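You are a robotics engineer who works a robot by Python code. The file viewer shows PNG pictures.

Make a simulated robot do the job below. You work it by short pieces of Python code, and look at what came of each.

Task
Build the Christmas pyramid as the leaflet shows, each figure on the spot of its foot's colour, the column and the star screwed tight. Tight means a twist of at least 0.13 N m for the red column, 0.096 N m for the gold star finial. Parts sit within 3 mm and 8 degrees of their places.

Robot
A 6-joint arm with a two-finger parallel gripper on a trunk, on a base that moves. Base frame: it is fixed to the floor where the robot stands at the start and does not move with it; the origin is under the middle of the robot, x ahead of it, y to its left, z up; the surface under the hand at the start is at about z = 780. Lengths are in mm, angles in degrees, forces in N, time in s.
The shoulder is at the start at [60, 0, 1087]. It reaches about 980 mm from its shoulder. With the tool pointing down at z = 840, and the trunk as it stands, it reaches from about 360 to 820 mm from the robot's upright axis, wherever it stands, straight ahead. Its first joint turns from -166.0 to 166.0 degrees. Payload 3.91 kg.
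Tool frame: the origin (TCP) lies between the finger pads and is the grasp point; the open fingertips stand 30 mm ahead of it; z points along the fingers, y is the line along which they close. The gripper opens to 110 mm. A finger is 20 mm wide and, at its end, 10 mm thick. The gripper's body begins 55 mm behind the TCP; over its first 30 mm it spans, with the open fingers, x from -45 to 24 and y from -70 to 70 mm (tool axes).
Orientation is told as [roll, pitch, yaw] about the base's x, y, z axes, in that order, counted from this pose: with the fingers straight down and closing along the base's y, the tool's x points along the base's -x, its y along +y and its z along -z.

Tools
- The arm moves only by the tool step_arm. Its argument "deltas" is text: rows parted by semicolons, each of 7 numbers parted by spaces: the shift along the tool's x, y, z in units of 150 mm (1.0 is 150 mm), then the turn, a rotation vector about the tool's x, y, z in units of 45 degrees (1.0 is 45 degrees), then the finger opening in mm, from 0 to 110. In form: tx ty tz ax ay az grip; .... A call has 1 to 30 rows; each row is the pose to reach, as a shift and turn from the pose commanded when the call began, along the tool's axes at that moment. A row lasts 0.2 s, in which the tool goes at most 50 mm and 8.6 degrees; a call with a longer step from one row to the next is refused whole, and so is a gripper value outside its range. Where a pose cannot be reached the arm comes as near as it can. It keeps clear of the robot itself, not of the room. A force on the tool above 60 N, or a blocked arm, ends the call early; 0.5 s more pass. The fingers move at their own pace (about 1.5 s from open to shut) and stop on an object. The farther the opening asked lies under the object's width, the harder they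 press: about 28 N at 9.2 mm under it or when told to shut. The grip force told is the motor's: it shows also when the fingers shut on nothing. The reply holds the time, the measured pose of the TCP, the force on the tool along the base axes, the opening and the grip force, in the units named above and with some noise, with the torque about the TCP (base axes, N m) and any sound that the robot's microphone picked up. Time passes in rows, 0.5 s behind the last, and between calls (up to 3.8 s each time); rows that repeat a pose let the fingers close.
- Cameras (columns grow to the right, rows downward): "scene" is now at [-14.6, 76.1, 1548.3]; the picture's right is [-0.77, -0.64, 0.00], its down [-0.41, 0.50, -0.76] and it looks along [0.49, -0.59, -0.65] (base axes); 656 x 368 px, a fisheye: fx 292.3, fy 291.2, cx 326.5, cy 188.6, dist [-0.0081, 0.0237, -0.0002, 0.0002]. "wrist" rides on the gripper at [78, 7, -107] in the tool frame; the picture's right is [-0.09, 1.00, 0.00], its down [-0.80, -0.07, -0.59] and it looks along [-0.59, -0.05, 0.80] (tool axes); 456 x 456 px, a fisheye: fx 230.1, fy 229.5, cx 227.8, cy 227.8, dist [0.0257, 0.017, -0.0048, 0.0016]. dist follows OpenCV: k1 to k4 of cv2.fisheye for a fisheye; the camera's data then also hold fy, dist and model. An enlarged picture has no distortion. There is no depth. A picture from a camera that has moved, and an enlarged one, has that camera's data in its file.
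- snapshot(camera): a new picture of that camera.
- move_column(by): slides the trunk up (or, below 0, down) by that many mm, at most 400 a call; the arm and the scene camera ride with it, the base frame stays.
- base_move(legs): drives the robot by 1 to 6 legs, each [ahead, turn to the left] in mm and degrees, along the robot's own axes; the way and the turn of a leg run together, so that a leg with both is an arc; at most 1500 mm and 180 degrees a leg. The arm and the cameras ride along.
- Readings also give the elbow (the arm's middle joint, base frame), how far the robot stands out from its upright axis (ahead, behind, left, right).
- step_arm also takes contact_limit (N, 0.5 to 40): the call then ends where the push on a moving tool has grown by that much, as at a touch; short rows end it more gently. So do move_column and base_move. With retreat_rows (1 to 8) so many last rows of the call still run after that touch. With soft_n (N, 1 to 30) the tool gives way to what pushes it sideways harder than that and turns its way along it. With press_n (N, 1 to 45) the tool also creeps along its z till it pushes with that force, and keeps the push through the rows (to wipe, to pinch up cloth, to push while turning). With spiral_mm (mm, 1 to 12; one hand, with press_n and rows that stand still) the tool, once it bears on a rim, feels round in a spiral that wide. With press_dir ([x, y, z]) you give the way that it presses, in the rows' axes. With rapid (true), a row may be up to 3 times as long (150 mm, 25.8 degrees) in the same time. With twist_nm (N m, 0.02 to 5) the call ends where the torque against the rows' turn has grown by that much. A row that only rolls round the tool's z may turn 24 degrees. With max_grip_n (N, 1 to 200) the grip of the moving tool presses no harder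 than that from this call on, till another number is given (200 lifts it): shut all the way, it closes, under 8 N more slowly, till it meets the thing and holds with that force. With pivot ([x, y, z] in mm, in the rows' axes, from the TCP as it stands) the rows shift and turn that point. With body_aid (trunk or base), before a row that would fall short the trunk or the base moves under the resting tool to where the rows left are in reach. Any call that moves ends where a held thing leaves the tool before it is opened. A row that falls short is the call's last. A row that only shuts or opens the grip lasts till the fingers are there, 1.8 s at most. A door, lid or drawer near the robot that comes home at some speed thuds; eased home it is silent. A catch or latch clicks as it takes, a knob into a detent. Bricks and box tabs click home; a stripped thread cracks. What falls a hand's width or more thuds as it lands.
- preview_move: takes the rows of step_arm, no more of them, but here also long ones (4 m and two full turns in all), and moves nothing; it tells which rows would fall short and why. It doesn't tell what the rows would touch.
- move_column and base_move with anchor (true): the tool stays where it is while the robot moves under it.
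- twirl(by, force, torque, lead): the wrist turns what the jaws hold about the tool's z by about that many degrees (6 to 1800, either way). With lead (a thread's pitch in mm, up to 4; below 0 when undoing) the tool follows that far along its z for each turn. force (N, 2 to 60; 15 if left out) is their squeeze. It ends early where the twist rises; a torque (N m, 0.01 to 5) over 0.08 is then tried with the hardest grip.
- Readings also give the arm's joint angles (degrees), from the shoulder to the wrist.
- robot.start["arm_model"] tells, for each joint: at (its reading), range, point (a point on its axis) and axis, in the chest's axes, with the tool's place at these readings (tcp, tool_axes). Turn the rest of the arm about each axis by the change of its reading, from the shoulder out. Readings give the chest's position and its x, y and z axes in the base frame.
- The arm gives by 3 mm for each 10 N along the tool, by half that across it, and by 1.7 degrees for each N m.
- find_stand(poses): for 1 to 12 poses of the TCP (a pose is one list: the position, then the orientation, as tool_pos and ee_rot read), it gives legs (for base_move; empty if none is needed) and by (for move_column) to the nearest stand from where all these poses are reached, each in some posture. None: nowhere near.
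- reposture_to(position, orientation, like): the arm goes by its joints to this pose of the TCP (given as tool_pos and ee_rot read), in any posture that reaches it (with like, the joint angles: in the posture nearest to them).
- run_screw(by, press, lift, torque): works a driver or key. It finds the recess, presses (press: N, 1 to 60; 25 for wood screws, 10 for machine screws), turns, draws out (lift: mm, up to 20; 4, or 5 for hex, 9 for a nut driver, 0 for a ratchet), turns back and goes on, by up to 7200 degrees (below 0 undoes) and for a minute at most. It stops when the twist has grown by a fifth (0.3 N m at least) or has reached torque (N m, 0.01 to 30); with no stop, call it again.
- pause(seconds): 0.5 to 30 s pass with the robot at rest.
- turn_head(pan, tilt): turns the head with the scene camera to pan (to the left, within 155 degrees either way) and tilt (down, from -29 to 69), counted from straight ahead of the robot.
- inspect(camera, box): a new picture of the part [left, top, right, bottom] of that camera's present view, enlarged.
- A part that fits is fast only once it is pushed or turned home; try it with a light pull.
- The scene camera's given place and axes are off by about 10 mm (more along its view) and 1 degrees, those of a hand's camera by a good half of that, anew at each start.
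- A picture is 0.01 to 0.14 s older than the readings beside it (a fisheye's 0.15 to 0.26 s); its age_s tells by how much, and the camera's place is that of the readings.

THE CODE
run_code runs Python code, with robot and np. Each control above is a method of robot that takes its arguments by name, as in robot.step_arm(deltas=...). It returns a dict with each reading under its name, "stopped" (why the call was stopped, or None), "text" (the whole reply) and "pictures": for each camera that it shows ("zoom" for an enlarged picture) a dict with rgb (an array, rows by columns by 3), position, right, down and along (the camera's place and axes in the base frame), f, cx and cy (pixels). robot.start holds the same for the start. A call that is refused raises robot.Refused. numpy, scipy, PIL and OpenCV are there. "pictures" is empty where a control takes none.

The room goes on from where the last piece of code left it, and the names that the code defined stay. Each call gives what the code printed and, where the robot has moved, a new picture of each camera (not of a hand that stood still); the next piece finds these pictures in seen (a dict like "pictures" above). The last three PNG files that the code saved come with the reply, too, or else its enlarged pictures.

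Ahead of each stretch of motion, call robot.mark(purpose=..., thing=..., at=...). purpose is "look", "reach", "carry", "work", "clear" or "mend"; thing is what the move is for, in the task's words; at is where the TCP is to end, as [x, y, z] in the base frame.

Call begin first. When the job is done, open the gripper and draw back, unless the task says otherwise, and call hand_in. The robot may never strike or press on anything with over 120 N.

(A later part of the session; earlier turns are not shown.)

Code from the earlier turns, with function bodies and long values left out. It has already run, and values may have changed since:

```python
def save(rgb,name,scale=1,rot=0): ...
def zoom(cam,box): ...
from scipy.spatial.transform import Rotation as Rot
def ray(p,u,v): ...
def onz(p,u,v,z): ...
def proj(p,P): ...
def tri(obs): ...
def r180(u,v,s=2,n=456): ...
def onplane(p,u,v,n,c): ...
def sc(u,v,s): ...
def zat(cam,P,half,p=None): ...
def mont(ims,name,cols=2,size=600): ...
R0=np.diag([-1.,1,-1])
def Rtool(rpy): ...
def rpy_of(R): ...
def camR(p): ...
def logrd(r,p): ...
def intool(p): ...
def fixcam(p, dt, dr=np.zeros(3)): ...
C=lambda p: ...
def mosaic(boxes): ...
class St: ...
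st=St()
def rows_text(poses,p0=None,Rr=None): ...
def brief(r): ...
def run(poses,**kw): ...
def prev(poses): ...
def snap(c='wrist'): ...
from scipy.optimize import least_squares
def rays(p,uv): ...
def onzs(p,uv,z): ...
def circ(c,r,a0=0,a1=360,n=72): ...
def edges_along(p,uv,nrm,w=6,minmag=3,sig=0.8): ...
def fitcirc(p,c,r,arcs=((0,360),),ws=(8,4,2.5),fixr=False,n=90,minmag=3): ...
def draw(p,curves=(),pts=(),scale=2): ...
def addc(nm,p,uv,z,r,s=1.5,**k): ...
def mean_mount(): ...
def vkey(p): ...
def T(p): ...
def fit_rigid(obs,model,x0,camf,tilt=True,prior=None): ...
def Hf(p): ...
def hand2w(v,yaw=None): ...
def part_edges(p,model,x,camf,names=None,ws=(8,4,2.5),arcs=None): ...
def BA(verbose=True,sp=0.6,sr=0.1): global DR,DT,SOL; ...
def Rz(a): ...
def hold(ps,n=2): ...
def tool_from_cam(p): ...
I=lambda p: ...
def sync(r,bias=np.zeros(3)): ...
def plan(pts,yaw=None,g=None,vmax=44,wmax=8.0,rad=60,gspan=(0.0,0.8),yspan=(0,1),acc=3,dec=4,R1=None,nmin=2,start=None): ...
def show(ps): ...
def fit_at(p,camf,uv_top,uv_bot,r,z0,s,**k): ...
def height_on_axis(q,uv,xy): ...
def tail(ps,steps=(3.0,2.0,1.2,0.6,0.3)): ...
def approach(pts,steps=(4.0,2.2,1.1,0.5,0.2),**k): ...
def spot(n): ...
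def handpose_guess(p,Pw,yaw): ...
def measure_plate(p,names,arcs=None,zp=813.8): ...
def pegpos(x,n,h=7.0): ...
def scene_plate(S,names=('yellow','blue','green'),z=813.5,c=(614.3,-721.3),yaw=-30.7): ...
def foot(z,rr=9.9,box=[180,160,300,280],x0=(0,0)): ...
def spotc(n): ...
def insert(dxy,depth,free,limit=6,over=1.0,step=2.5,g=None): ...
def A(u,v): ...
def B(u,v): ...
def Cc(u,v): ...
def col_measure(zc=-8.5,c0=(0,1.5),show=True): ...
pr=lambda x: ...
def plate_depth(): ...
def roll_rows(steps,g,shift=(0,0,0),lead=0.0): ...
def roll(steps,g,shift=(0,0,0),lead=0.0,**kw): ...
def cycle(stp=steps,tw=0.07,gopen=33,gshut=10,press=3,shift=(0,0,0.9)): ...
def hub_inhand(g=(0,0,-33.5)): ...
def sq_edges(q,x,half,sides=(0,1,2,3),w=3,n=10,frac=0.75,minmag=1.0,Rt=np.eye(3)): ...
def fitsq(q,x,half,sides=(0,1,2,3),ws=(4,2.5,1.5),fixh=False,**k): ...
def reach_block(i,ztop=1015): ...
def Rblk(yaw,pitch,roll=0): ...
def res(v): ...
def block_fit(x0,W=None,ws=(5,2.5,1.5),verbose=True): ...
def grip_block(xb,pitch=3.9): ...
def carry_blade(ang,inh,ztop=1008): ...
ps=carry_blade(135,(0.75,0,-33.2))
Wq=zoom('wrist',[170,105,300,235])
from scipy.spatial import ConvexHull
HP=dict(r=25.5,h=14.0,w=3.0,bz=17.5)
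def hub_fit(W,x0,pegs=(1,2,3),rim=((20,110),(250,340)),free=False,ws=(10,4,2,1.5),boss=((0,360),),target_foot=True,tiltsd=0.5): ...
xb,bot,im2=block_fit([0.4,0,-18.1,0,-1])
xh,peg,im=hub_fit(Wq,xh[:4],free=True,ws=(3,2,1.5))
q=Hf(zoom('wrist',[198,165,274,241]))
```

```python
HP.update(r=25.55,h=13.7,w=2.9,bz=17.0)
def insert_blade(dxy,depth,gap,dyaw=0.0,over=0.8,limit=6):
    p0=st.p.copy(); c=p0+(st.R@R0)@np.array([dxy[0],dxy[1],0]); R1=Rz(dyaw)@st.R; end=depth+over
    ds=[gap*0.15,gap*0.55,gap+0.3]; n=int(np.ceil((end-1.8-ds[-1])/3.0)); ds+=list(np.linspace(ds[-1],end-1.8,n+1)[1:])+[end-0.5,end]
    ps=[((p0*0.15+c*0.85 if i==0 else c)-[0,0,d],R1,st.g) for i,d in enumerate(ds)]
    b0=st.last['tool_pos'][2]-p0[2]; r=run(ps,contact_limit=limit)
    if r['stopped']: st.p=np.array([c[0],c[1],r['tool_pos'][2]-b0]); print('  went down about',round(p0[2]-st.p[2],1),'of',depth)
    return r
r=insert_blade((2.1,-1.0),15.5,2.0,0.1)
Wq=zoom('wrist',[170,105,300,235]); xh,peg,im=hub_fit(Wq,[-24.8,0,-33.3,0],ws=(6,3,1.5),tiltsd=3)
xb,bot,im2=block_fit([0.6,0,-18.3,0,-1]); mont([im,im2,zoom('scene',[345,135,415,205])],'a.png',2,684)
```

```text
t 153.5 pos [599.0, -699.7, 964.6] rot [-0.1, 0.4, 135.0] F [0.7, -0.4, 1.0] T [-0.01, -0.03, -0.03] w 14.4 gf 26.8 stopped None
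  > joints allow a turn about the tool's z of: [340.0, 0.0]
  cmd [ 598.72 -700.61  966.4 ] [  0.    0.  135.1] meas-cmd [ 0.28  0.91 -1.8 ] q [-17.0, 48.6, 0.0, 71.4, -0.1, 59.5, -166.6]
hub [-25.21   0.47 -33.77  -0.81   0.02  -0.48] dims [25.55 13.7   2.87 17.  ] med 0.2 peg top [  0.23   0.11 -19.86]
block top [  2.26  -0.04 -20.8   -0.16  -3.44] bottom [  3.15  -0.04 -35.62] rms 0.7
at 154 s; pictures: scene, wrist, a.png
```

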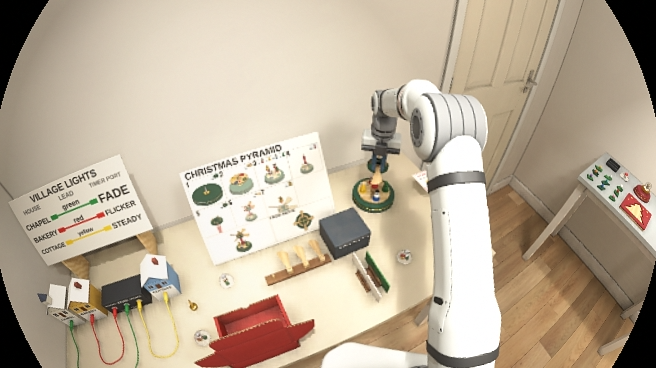

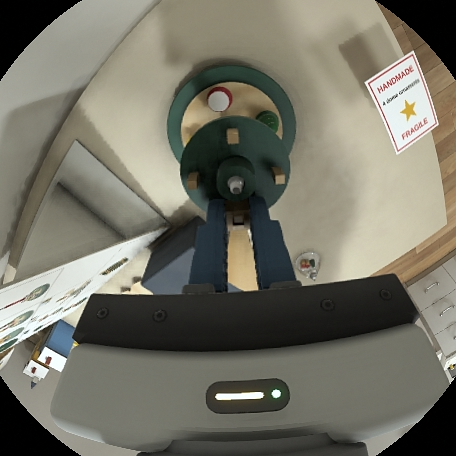

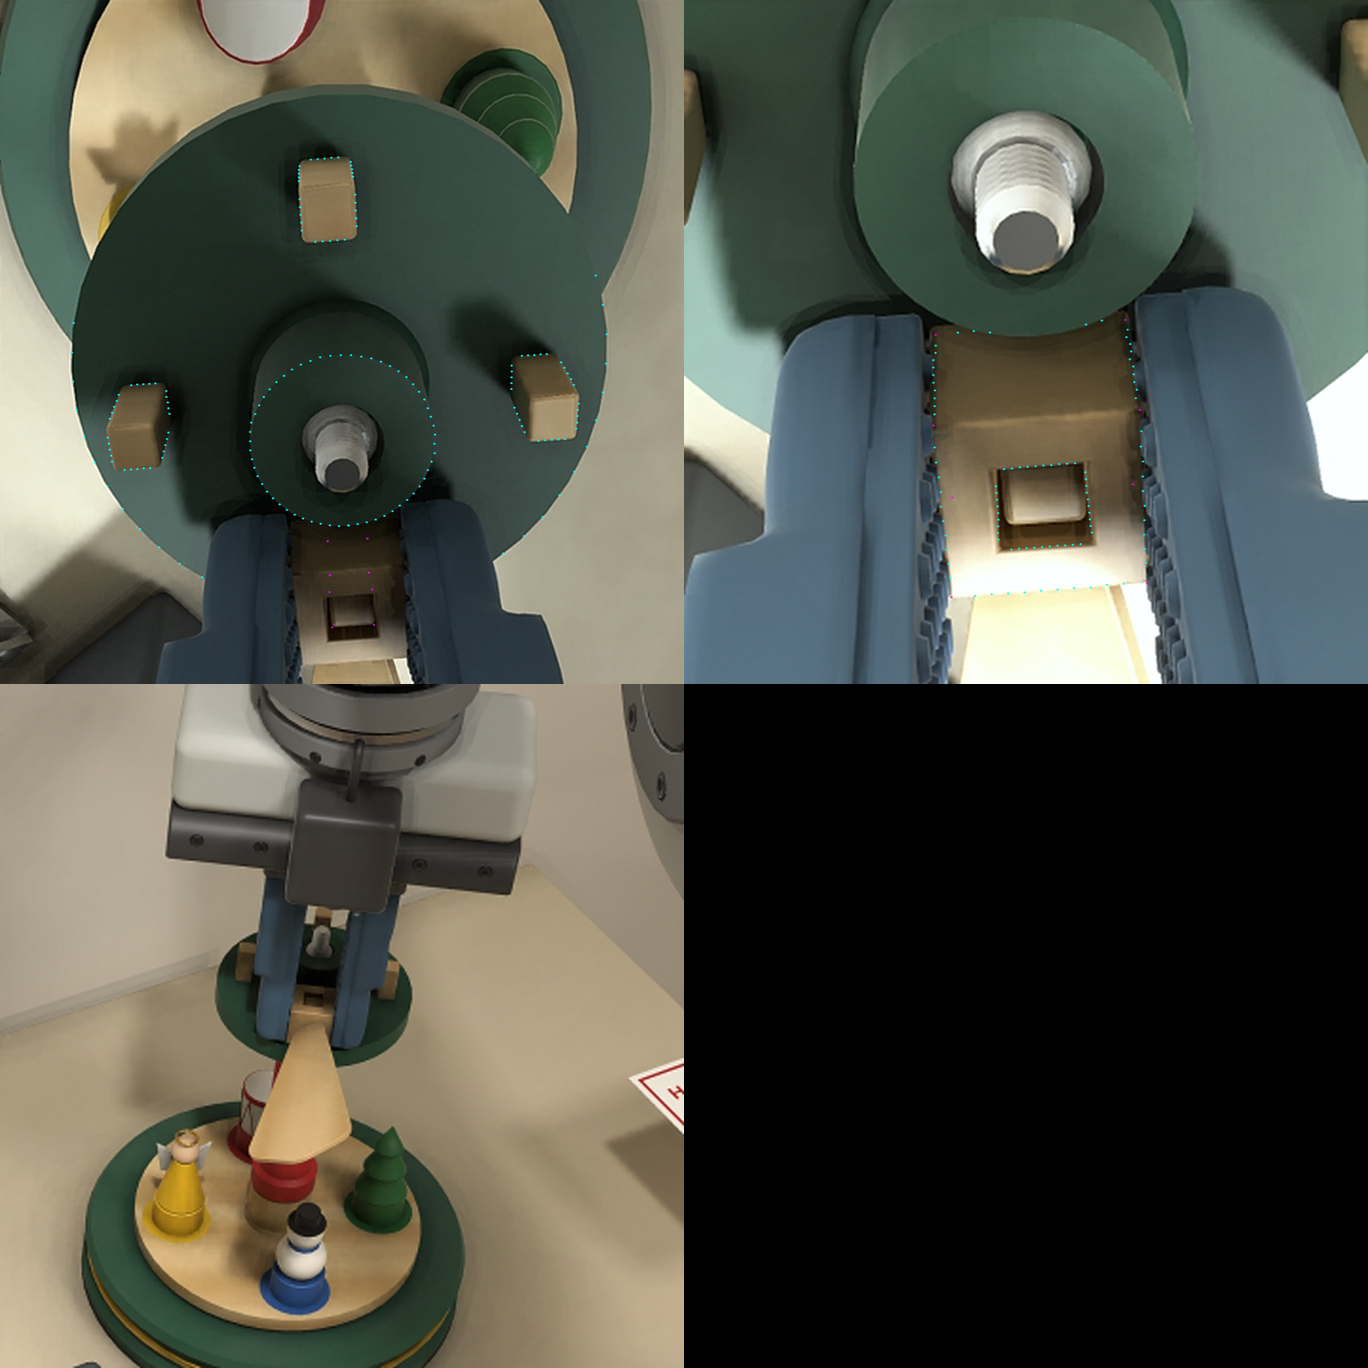

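```python
G3=np.array([529.19,-276.61,825.5])+Rz(-9.5)@[0.5,0,0]; RG=Rz(-9.45)@Rblk(0,3.9)@R0
def release_and_reach(i,ztop=1010):
    robot.mark(purpose='clear',thing='rotor blade',at=[float(st.p[0]),float(st.p[1]),ztop])
    run([(st.p+[0,0,0.4],st.R,23)])
    tg=G3-(3-i)*np.array([8.23,49.29,0])+[0,0,0.3]
    p0=st.p.copy(); pre=[(p0+[0,0,d],st.R,23) for d in (7,22)]
    ps=pre+approach([[p0[0],p0[1],ztop],[tg[0]*0.5+p0[0]*0.5-10,tg[1]*0.5+p0[1]*0.5,ztop-14],[tg[0],tg[1],900],tg],R1=RG,g=26,yspan=(0.02,0.93),rad=[14,100,32],vmax=48,wmax=8.5,start=pre[-1],acc=1.2,dec=2.5,steps=(3.5,2,1,0.4,0.15))
    prev(ps); robot.mark(purpose='reach',thing='rotor blade',at=tg.tolist()); return ps
ps=release_and_reach(2); r=run(ps)
xb,bot,im=block_fit([0,0,-18.5,0,-1],ws=(14,6,2.5,1.5)); mont([im,zoom('scene',[345,135,415,205])],'a.png',2,684)
```

```text
t 154.4 pos [599.4, -700.0, 964.7] rot [0.0, 0.4, 135.0] F [0.2, -0.1, -0.4] T [0.02, -0.01, 0.02] w 23.2 gf 0.1 stopped None
  > joints allow a turn about the tool's z of: [340.0, 0.0]
  cmd [ 598.72 -700.61  966.8 ] [  0.    0.  135.1] meas-cmd [ 0.68  0.61 -2.1 ] q [-17.0, 48.7, 0.0, 71.2, -0.1, 59.6, -166.6]
28 rows: every row is in reach
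t 160.3 pos [522.0, -326.1, 824.6] rot [-0.2, 3.8, -9.2] F [1.1, 0.6, -0.1] T [0.01, 0.04, 0.01] w 25.6 gf 0.2 stopped None
  > joints allow a turn about the tool's z of: [160.0, -180.0]
  cmd [ 521.45 -325.98  825.8 ] [ 0.    3.9  -9.45] meas-cmd [ 0.55 -0.12 -1.2 ] q [-51.3, 44.6, 0.0, 109.4, 1.4, 29.7, 10.6]
block top [ -0.84  -0.29 -17.13  -0.29  -1.  ] bottom [ -0.58  -0.29 -31.98] rms 0.43
at 160 s; pictures: scene, wrist, a.png
```

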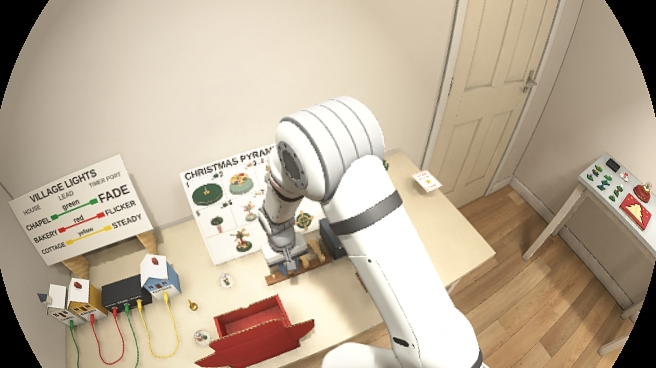

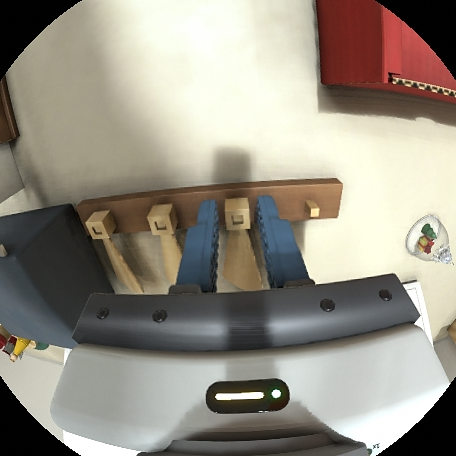

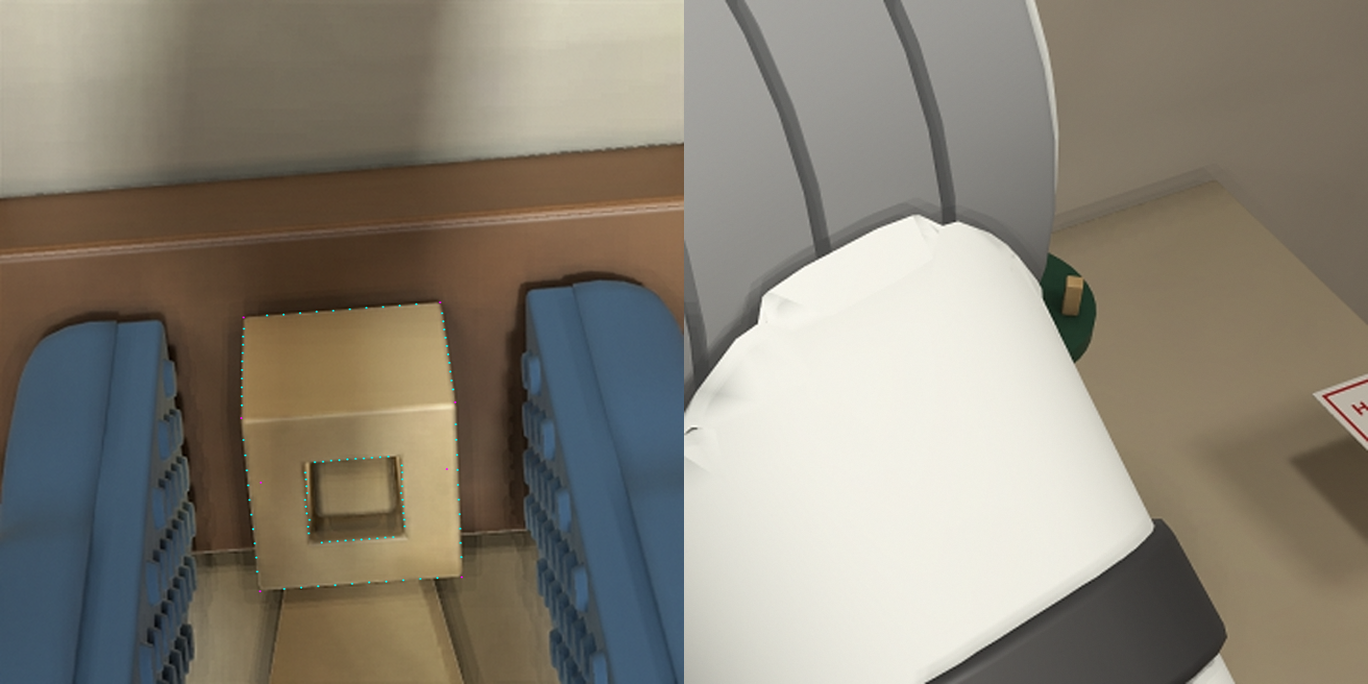

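```python
def grip_here(xb):
    tg=st.p+(st.R@R0)@np.array([xb[0]+0.2,xb[1],(xb[2]+18.0)])
    r=run([(tg,st.R,21),(tg,st.R,4),(tg,st.R,4)])
    return block_fit([0,0,-18,0,-1],ws=(8,3,1.5))
xb,bot,im=grip_here(xb)
HC=np.array([615.8,-719.7,933.0])
ps=carry_blade(-135.7,bot); r=run(ps)
Wq=zoom('wrist',[170,105,300,235]); save(Wq['rgb'],'a.png',2); print(tool_from_cam(Wq))
save(zoom('scene',[345,135,415,205])['rgb'],'c.png',1.3)
```

```text
t 161.2 pos [521.7, -325.9, 824.4] rot [-0.2, 3.8, -9.2] F [0.5, 1.0, -0.4] T [0.05, -0.01, -0.02] w 14.4 gf 26.7 stopped None
  > mean force: [0.44, 1.21, -0.01]
  > joints allow a turn about the tool's z of: [160.0, -180.0]
  cmd [ 520.84 -326.17  826.71] [ 0.    3.9  -9.45] meas-cmd [ 0.86  0.27 -2.31] q [-51.3, 44.5, 0.0, 109.5, 1.5, 29.7, 10.4]
block top [ -0.41  -0.05 -17.24  -0.15  -1.79] bottom [  0.05  -0.06 -32.08] rms 0.52
26 rows: every row is in reach
t 166.5 pos [597.4, -737.6, 982.8] rot [0.3, 0.2, -135.6] F [-0.4, 0.5, -0.3] T [0.05, 0.01, -0.03] w 14.4 gf 26.5 stopped None
  > joints allow a turn about the tool's z of: [70.0, -270.0]
  cmd [ 597.63 -737.51  982.58] [   0.     0.  -135.7] meas-cmd [-0.23 -0.09  0.22] q [-14.3, 50.7, 0.0, 64.7, 0.1, 64.3, 101.0]
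(array([ 596.91, -738.66,  981.17]), array([   0.34,    0.1 , -135.49]))
at 167 s; pictures: scene, wrist, a.png, c.png
```

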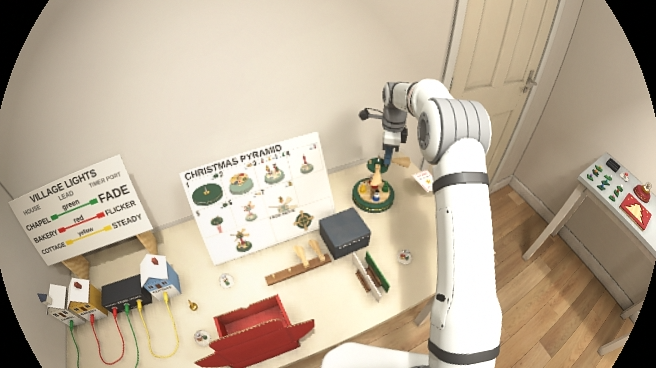

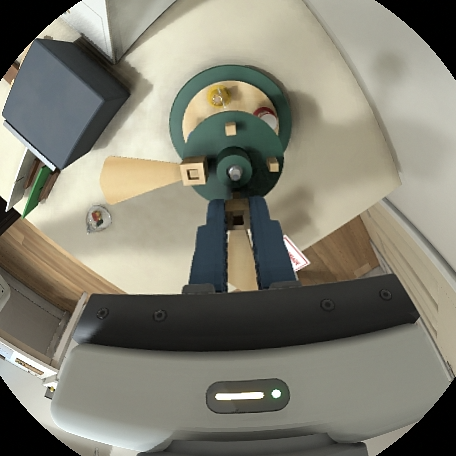

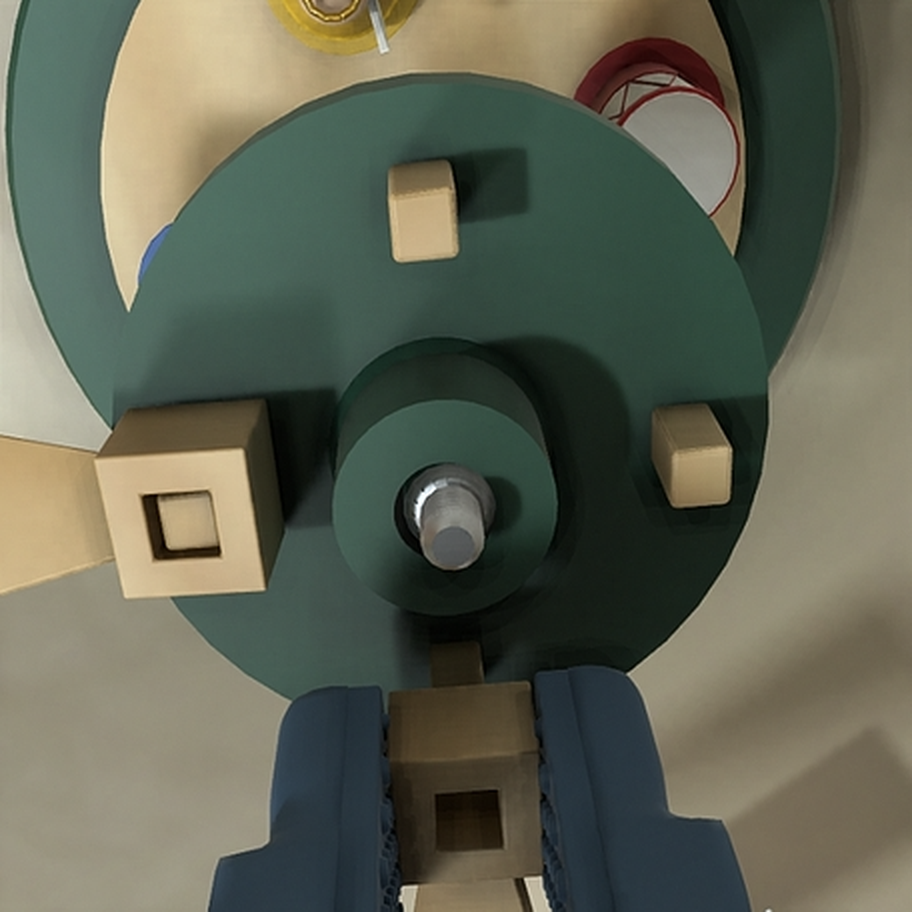

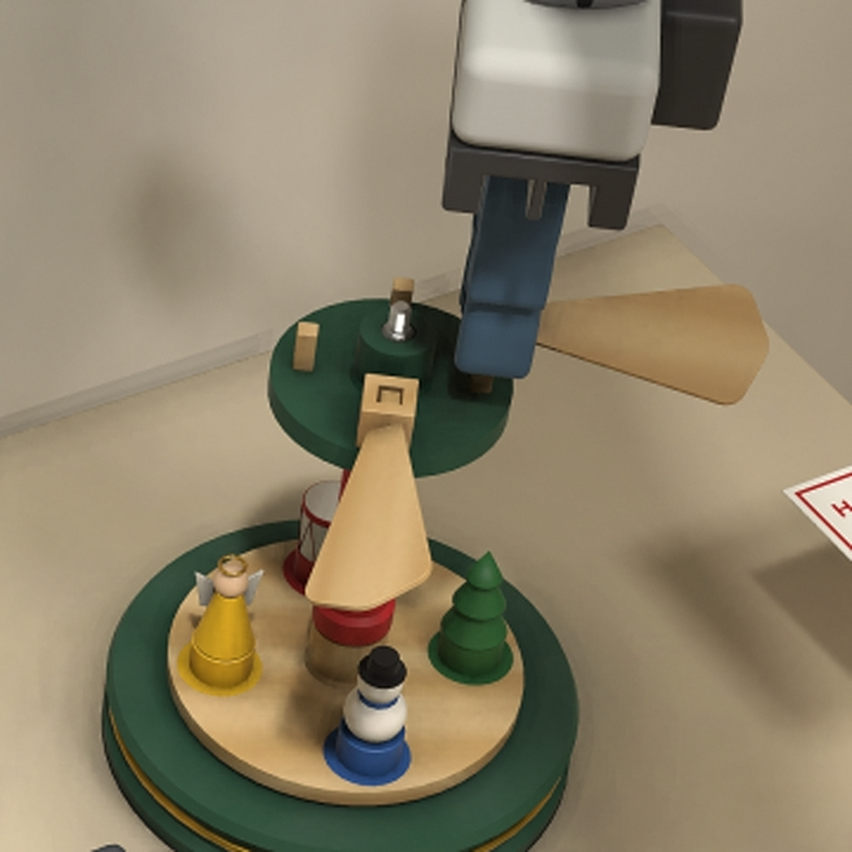

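```python
xh,peg,im=hub_fit(Wq,[-25.8,0,-48.5,0],pegs=(1,2),rim=((30,125),(232,250),(305,335)),ws=(10,5,3,1.5))
xb,bot,im2=block_fit([-0.3,0,-17.3,0,-1.3])
q=Hf(zoom('wrist',[198,165,274,241]))
mont([im,im2],'a.png',2,684)
```

```text
hub [-26.46  -0.18 -49.55  -0.27  -0.32  -0.32] dims [25.55 13.7   2.9  17.  ] med 0.16 peg top [ -0.98  -0.23 -35.71]
block top [ -0.15  -0.1  -17.61   0.27  -1.52] bottom [  0.24  -0.1  -32.45] rms 0.61
at 167 s; pictures: a.png
```

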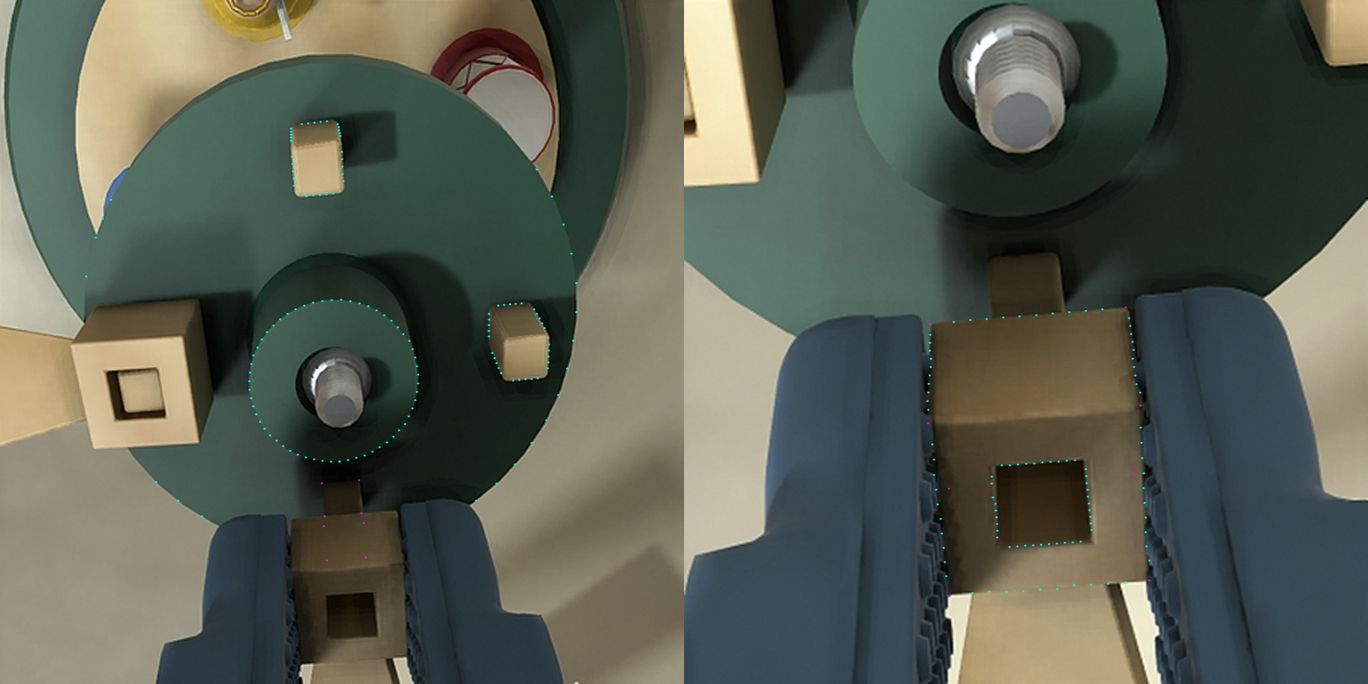

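```python
r=insert_blade((-1.1,-0.13),16.7,3.0,-0.2,over=0.9)
Wq=zoom('wrist',[170,105,300,235]); xh,peg,im=hub_fit(Wq,[-25.4,0,-32.7,0],pegs=(1,2),rim=((40,125),(232,245)),ws=(6,3,1.5),tiltsd=3)
mont([im,zoom('wrist',[198,165,274,241])],'a.png',2,684)
```

```text
t 168.8 pos [598.1, -736.9, 964.8] rot [0.3, 0.2, -135.6] F [-0.4, 0.0, 2.5] T [0.02, 0.05, 0.02] w 14.4 gf 26.7 stopped None
  > joints allow a turn about the tool's z of: [70.0, -270.0]
  cmd [ 598.32 -736.65  964.98] [   0.     0.  -135.9] meas-cmd [-0.22 -0.25 -0.18] q [-14.4, 51.9, 0.0, 65.2, 0.1, 62.7, 101.1]
hub [-25.41  -0.06 -32.45   0.66  -0.07  -0.19] dims [25.55 13.7   2.9  17.  ] med 0.16 peg top [  0.09   0.25 -18.66]
at 169 s; pictures: scene, wrist, a.png
```

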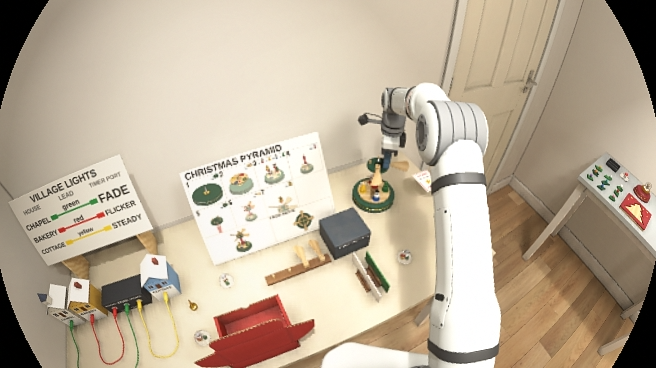

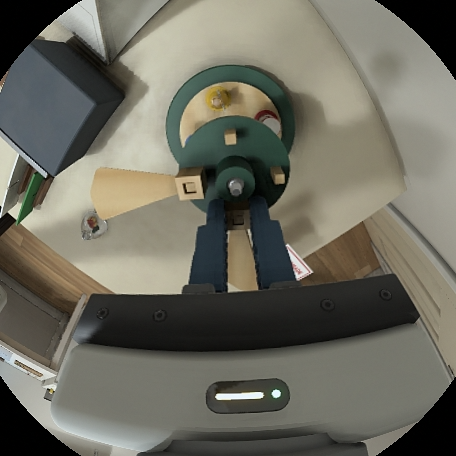

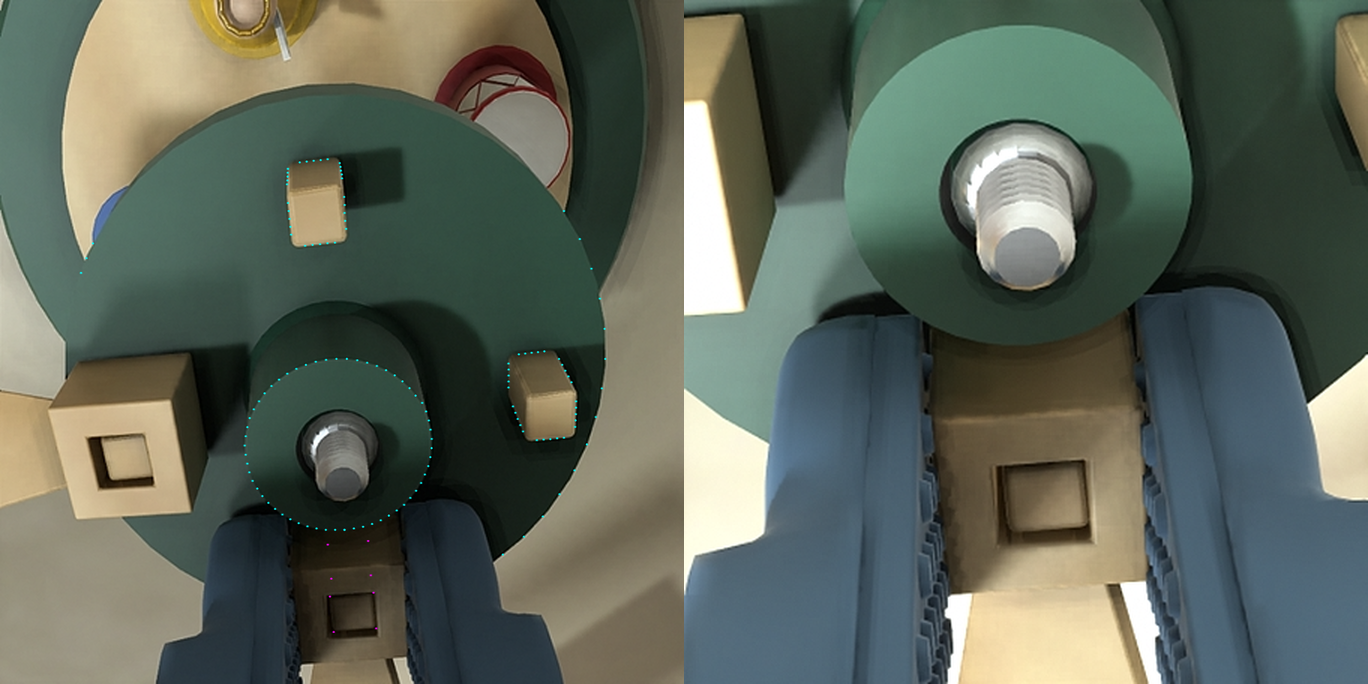

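```python
G3=np.array([520.84+8.23,-326.17+49.29,827.0])
ps=release_and_reach(1); r=run(ps)
xb,bot,im=block_fit([0,0,-18.2,0,-1],ws=(14,6,2.5,1.5)); save(im,'a.png')
```

```text
t 169.6 pos [598.7, -737.9, 963.3] rot [0.3, 0.2, -135.9] F [-1.1, 0.1, 0.0] T [-0.01, 0.02, -0.01] w 23.3 gf 0.1 stopped None
  > joints allow a turn about the tool's z of: [70.0, -270.0]
  cmd [ 598.32 -736.65  965.38] [   0.     0.  -135.9] meas-cmd [ 0.38 -1.25 -2.08] q [-14.3, 52.0, 0.0, 65.2, 0.2, 62.5, 101.5]
26 rows: every row is in reach
t 174.9 pos [512.7, -375.5, 826.6] rot [0.0, 3.8, -9.4] F [0.4, 0.2, 0.0] T [0.0, -0.02, 0.01] w 25.4 gf 0.1 stopped None
  > joints allow a turn about the tool's z of: [160.0, -170.0]
  cmd [ 512.61 -375.46  827.3 ] [-0.    3.9  -9.45] meas-cmd [ 0.09 -0.04 -0.7 ] q [-45.5, 43.7, 0.0, 111.3, 0.7, 28.7, 5.5]
block top [  0.19   1.16 -18.6   -0.08  -1.5 ] bottom [  0.57   1.16 -33.44] rms 0.41
at 175 s; pictures: scene, wrist, a.png
```

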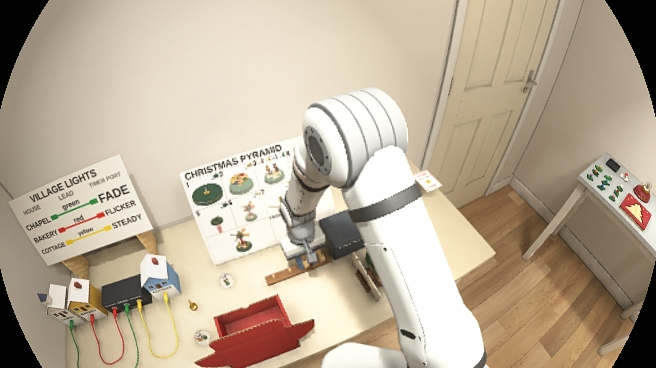

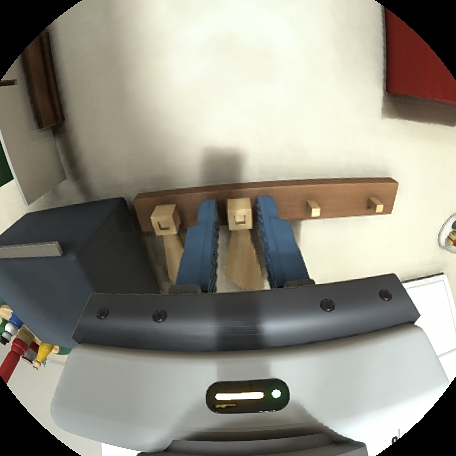

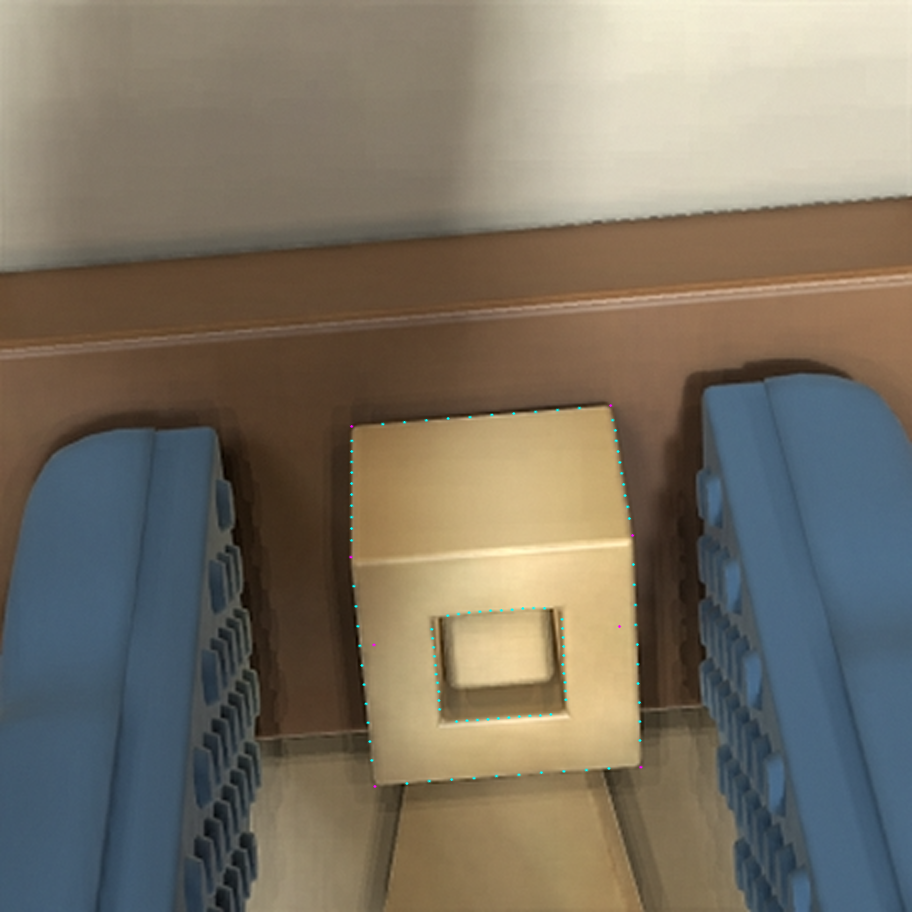

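```python
xb,bot,im=grip_here(xb); G1=st.p.copy()
HC=np.array([616.8,-719.7,932.8])
ps=carry_blade(-45.2,bot); r=run(ps)
Wq=zoom('wrist',[170,105,300,235]); print(tool_from_cam(Wq))
xh,peg,im=hub_fit(Wq,[-25.6,0,-50,0],pegs=(1,),rim=((30,140),(222,245),(305,335)),ws=(12,6,3,1.5))
xb,bot,im2=block_fit(xb)
mont([im,im2],'a.png',2,684)
```

```text
t 175.8 pos [512.5, -375.3, 825.7] rot [-0.1, 3.6, -9.4] F [1.8, -1.7, 1.4] T [-0.09, -0.07, 0.0] w 14.6 gf 28.2 stopped None
  > mean force: [1.08, -0.84, 0.47]
  > joints allow a turn about the tool's z of: [160.0, -170.0]
  cmd [ 513.14 -374.37  826.68] [-0.    3.9  -9.45] meas-cmd [-0.64 -0.93 -0.98] q [-45.7, 43.7, 0.0, 111.3, 0.7, 28.6, 5.8]
block top [ -0.4    0.01 -18.7    0.39  -1.94] bottom [  0.11   0.02 -33.54] rms 0.57
20 rows: every row is in reach
t 180.2 pos [634.6, -738.2, 983.7] rot [0.3, -0.1, -45.0] F [-0.7, 0.2, -0.6] T [0.0, 0.02, 0.02] w 14.6 gf 28.4 stopped None
  > joints allow a turn about the tool's z of: [160.0, -180.0]
  cmd [ 634.68 -737.73  983.84] [  0.    0.  -45.2] meas-cmd [-0.08 -0.47 -0.14] q [-15.9, 56.5, 0.0, 53.0, 0.2, 70.3, 12.0]
(array([ 634.05, -739.44,  982.36]), array([  0.25,  -0.18, -44.88]))
hub [-26.59   0.   -51.09  -0.15  -0.3    0.11] dims [25.55 13.7   2.83 17.  ] med 0.13 peg top [ -1.02   0.01 -37.43]
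block top [ -0.13  -0.1  -18.96  -0.2   -1.32] bottom [  0.21  -0.1  -33.81] rms 0.52
at 180 s; pictures: scene, wrist, a.png
```

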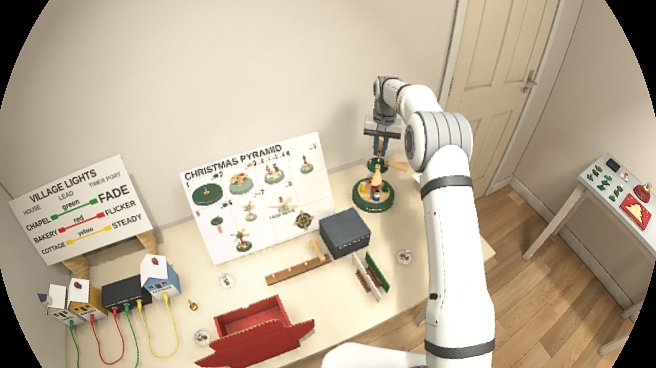

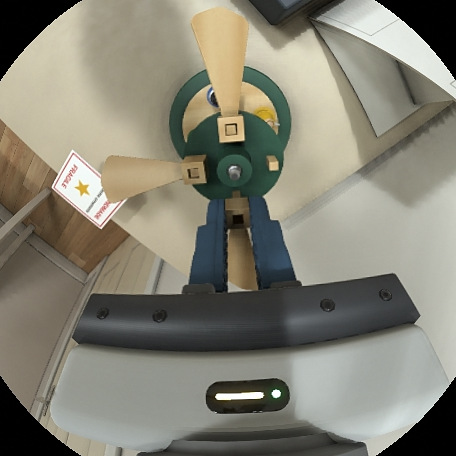

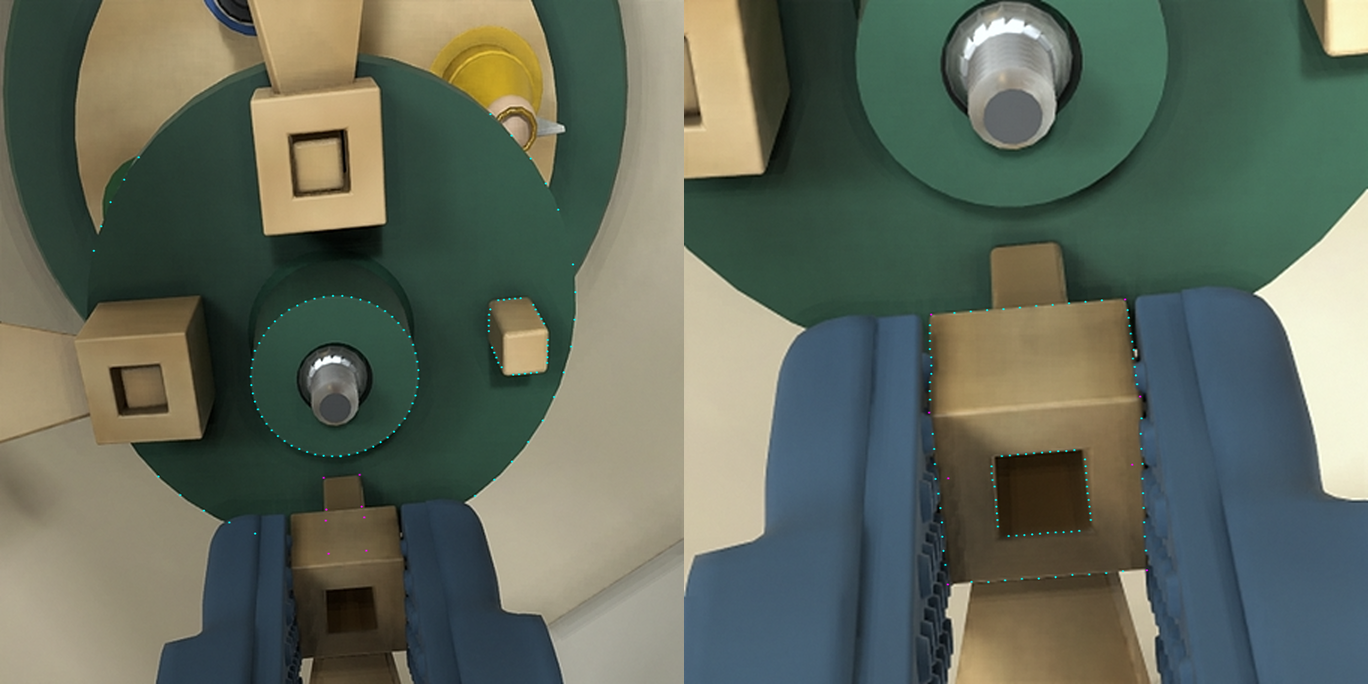

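```python
r=insert_blade((-1.1,0.15),17.0,3.3,0.0,over=0.9)
Wq=zoom('wrist',[170,105,300,235]); xh,peg,im=hub_fit(Wq,[-25.4,0,-34,0],pegs=(1,),rim=((40,140),(222,245)),ws=(6,3,1.5),tiltsd=3)
mont([im,zoom('wrist',[198,165,274,241])],'a.png',2,684)
```

```text
t 182.3 pos [634.8, -737.8, 965.5] rot [0.3, -0.1, -45.0] F [-0.9, -0.2, 2.9] T [0.06, 0.04, 0.0] w 14.6 gf 28.0 stopped None
  > joints allow a turn about the tool's z of: [160.0, -180.0]
  cmd [ 634.01 -736.84  965.94] [  0.    0.  -45.2] meas-cmd [ 0.79 -0.96 -0.44] q [-15.9, 57.3, 0.0, 54.2, 0.3, 68.4, 12.0]
hub [-25.17   0.68 -33.85  -1.35  -0.49   0.23] dims [25.55 13.7   2.82 17.  ] med 0.1 peg top [  0.43   0.2  -20.25]
at 182 s; pictures: scene, wrist, a.png
```

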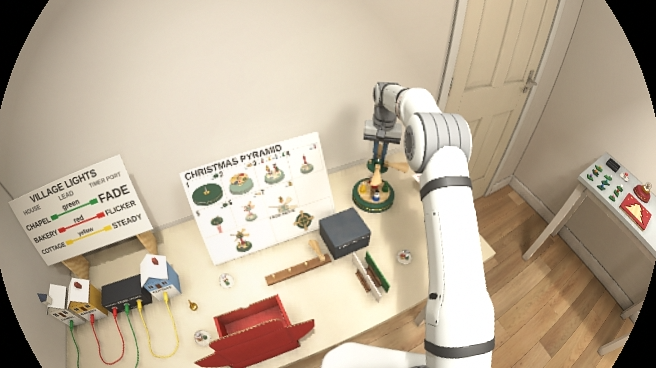

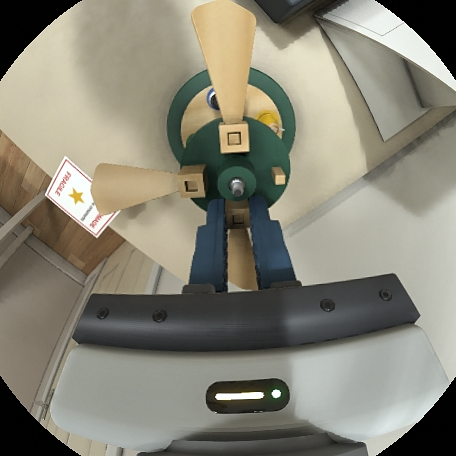

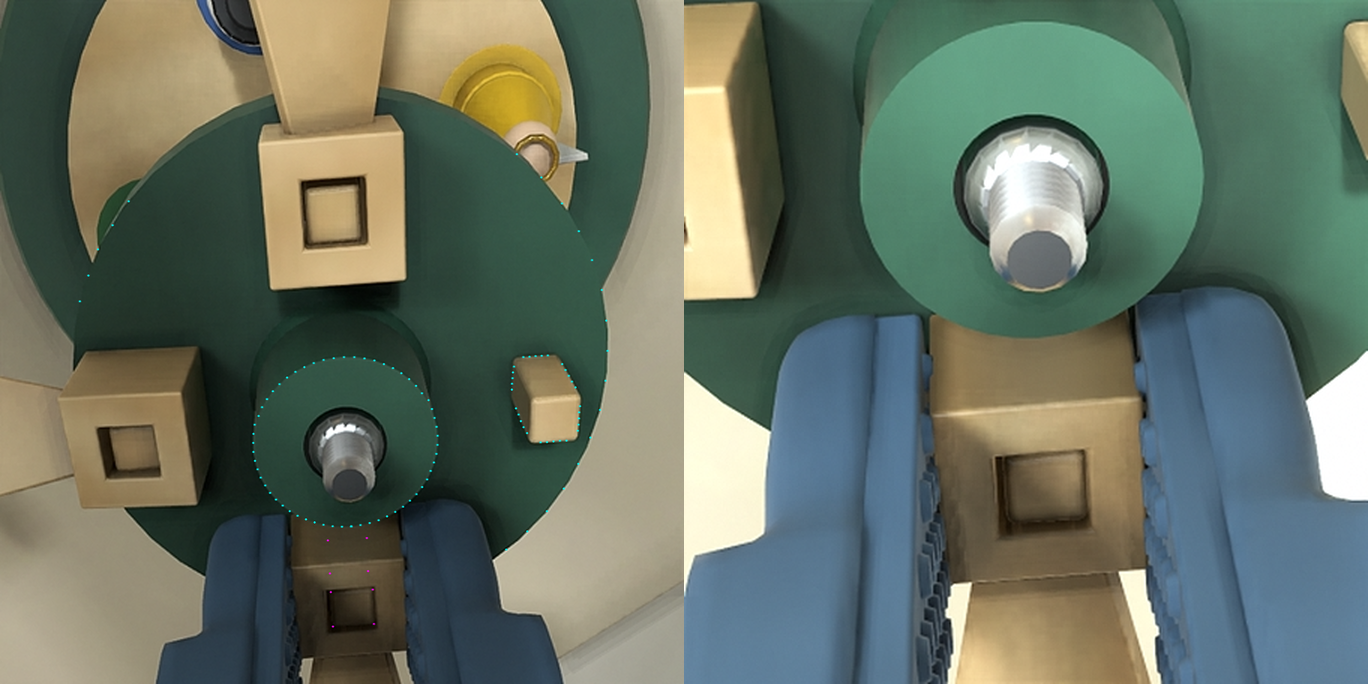

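```python
HYAW=-45.2-1.35; HC=st.p+Rz(-45.2)@np.array([-25.17,0.68,-33.85+0.8]); print(HC,HYAW)
robot.mark(purpose='clear',thing='rotor blade',at=[float(st.p[0]),float(st.p[1]),1010])
run([(st.p+[0,0,0.4],st.R,23)])
tg=np.array([512.8-8.23,-374.9-49.29,826.9]); p0=st.p.copy(); pre=[(p0+[0,0,d],st.R,23) for d in (7,22)]
ps=pre+approach([[p0[0],p0[1],1010],[570,-590,1005],[tg[0],tg[1],925],tg],R1=RG,g=24,yspan=(0.02,0.8),rad=[14,60,28],vmax=44,wmax=8.5,start=pre[-1],acc=1.2,dec=3.5,steps=(3.5,2,1,0.4,0.15))
show(ps); prev(ps); robot.mark(purpose='reach',thing='rotor blade',at=tg.tolist()); r=run(ps)
xb,bot,im=block_fit([0,0,-18.2,0,-1],ws=(14,6,2.5,1.5)); save(im,'a.png')
```

```text
[ 616.76 -718.5   932.89] -46.550000000000004
t 183.1 pos [634.0, -736.8, 964.7] rot [0.3, -0.1, -45.0] F [0.7, -0.2, 0.3] T [-0.01, -0.02, -0.01] w 23.3 gf 0.0 stopped None
  > joints allow a turn about the tool's z of: [160.0, -180.0]
  cmd [ 634.01 -736.84  966.34] [  0.    0.  -45.2] meas-cmd [-0.01  0.04 -1.64] q [-15.9, 57.3, 0.0, 54.2, 0.3, 68.3, 12.0]
    [ 634.01 -736.84  973.34] -45.2 23
    [ 634.01 -736.84  988.34] -45.2 23
    [ 630.59 -728.99 1009.06] -43.6 23.1
    [ 613.68 -690.2  1008.41] -39.4 23.2
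    [ 596.75 -651.37 1007.09] -35.1 23.3
    [ 580.04 -612.6  1003.73] -30.8 23.4
    [ 564.13 -574.45  994.59] -26.6 23.5
    [ 549.34 -537.65  979.74] -22.3 23.6
    [ 535.15 -501.69  962.39] -18.1 23.8
    [ 520.96 -465.72  945.04] -13.8 23.9
    [ 507.69 -432.1   923.8 ] -9.5 24.0
    [ 504.57 -424.19  883.29] -9.4 24.0
    [ 504.57 -424.19  853.82] -9.4 24.0
    [ 504.57 -424.19  838.4 ] -9.4 24.0
    [ 504.57 -424.19  833.95] -9.4 24.0
    [ 504.57 -424.19  830.45] -9.4 24.0
    [ 504.57 -424.19  828.45] -9.4 24.0
    [ 504.57 -424.19  827.45] -9.4 24.0
    [ 504.57 -424.19  827.05] -9.4 24.0
    [ 504.57 -424.19  826.9 ] -9.4 24.0
20 rows: every row is in reach
t 187.2 pos [505.8, -423.5, 825.7] rot [-0.2, 3.6, -9.5] F [0.1, -0.5, -0.7] T [0.0, 0.03, 0.03] w 23.3 gf 0.0 stopped None
  > joints allow a turn about the tool's z of: [170.0, -170.0]
  cmd [ 504.57 -424.19  826.9 ] [-0.    3.9  -9.45] meas-cmd [ 1.23  0.69 -1.2 ] q [-39.9, 43.6, 0.0, 111.7, -0.1, 28.5, 1.0]
block top [ -1.04  -0.71 -18.37   0.11  -1.5 ] bottom [ -0.65  -0.71 -33.22] rms 0.4
at 187 s; pictures: scene, wrist, a.png
```

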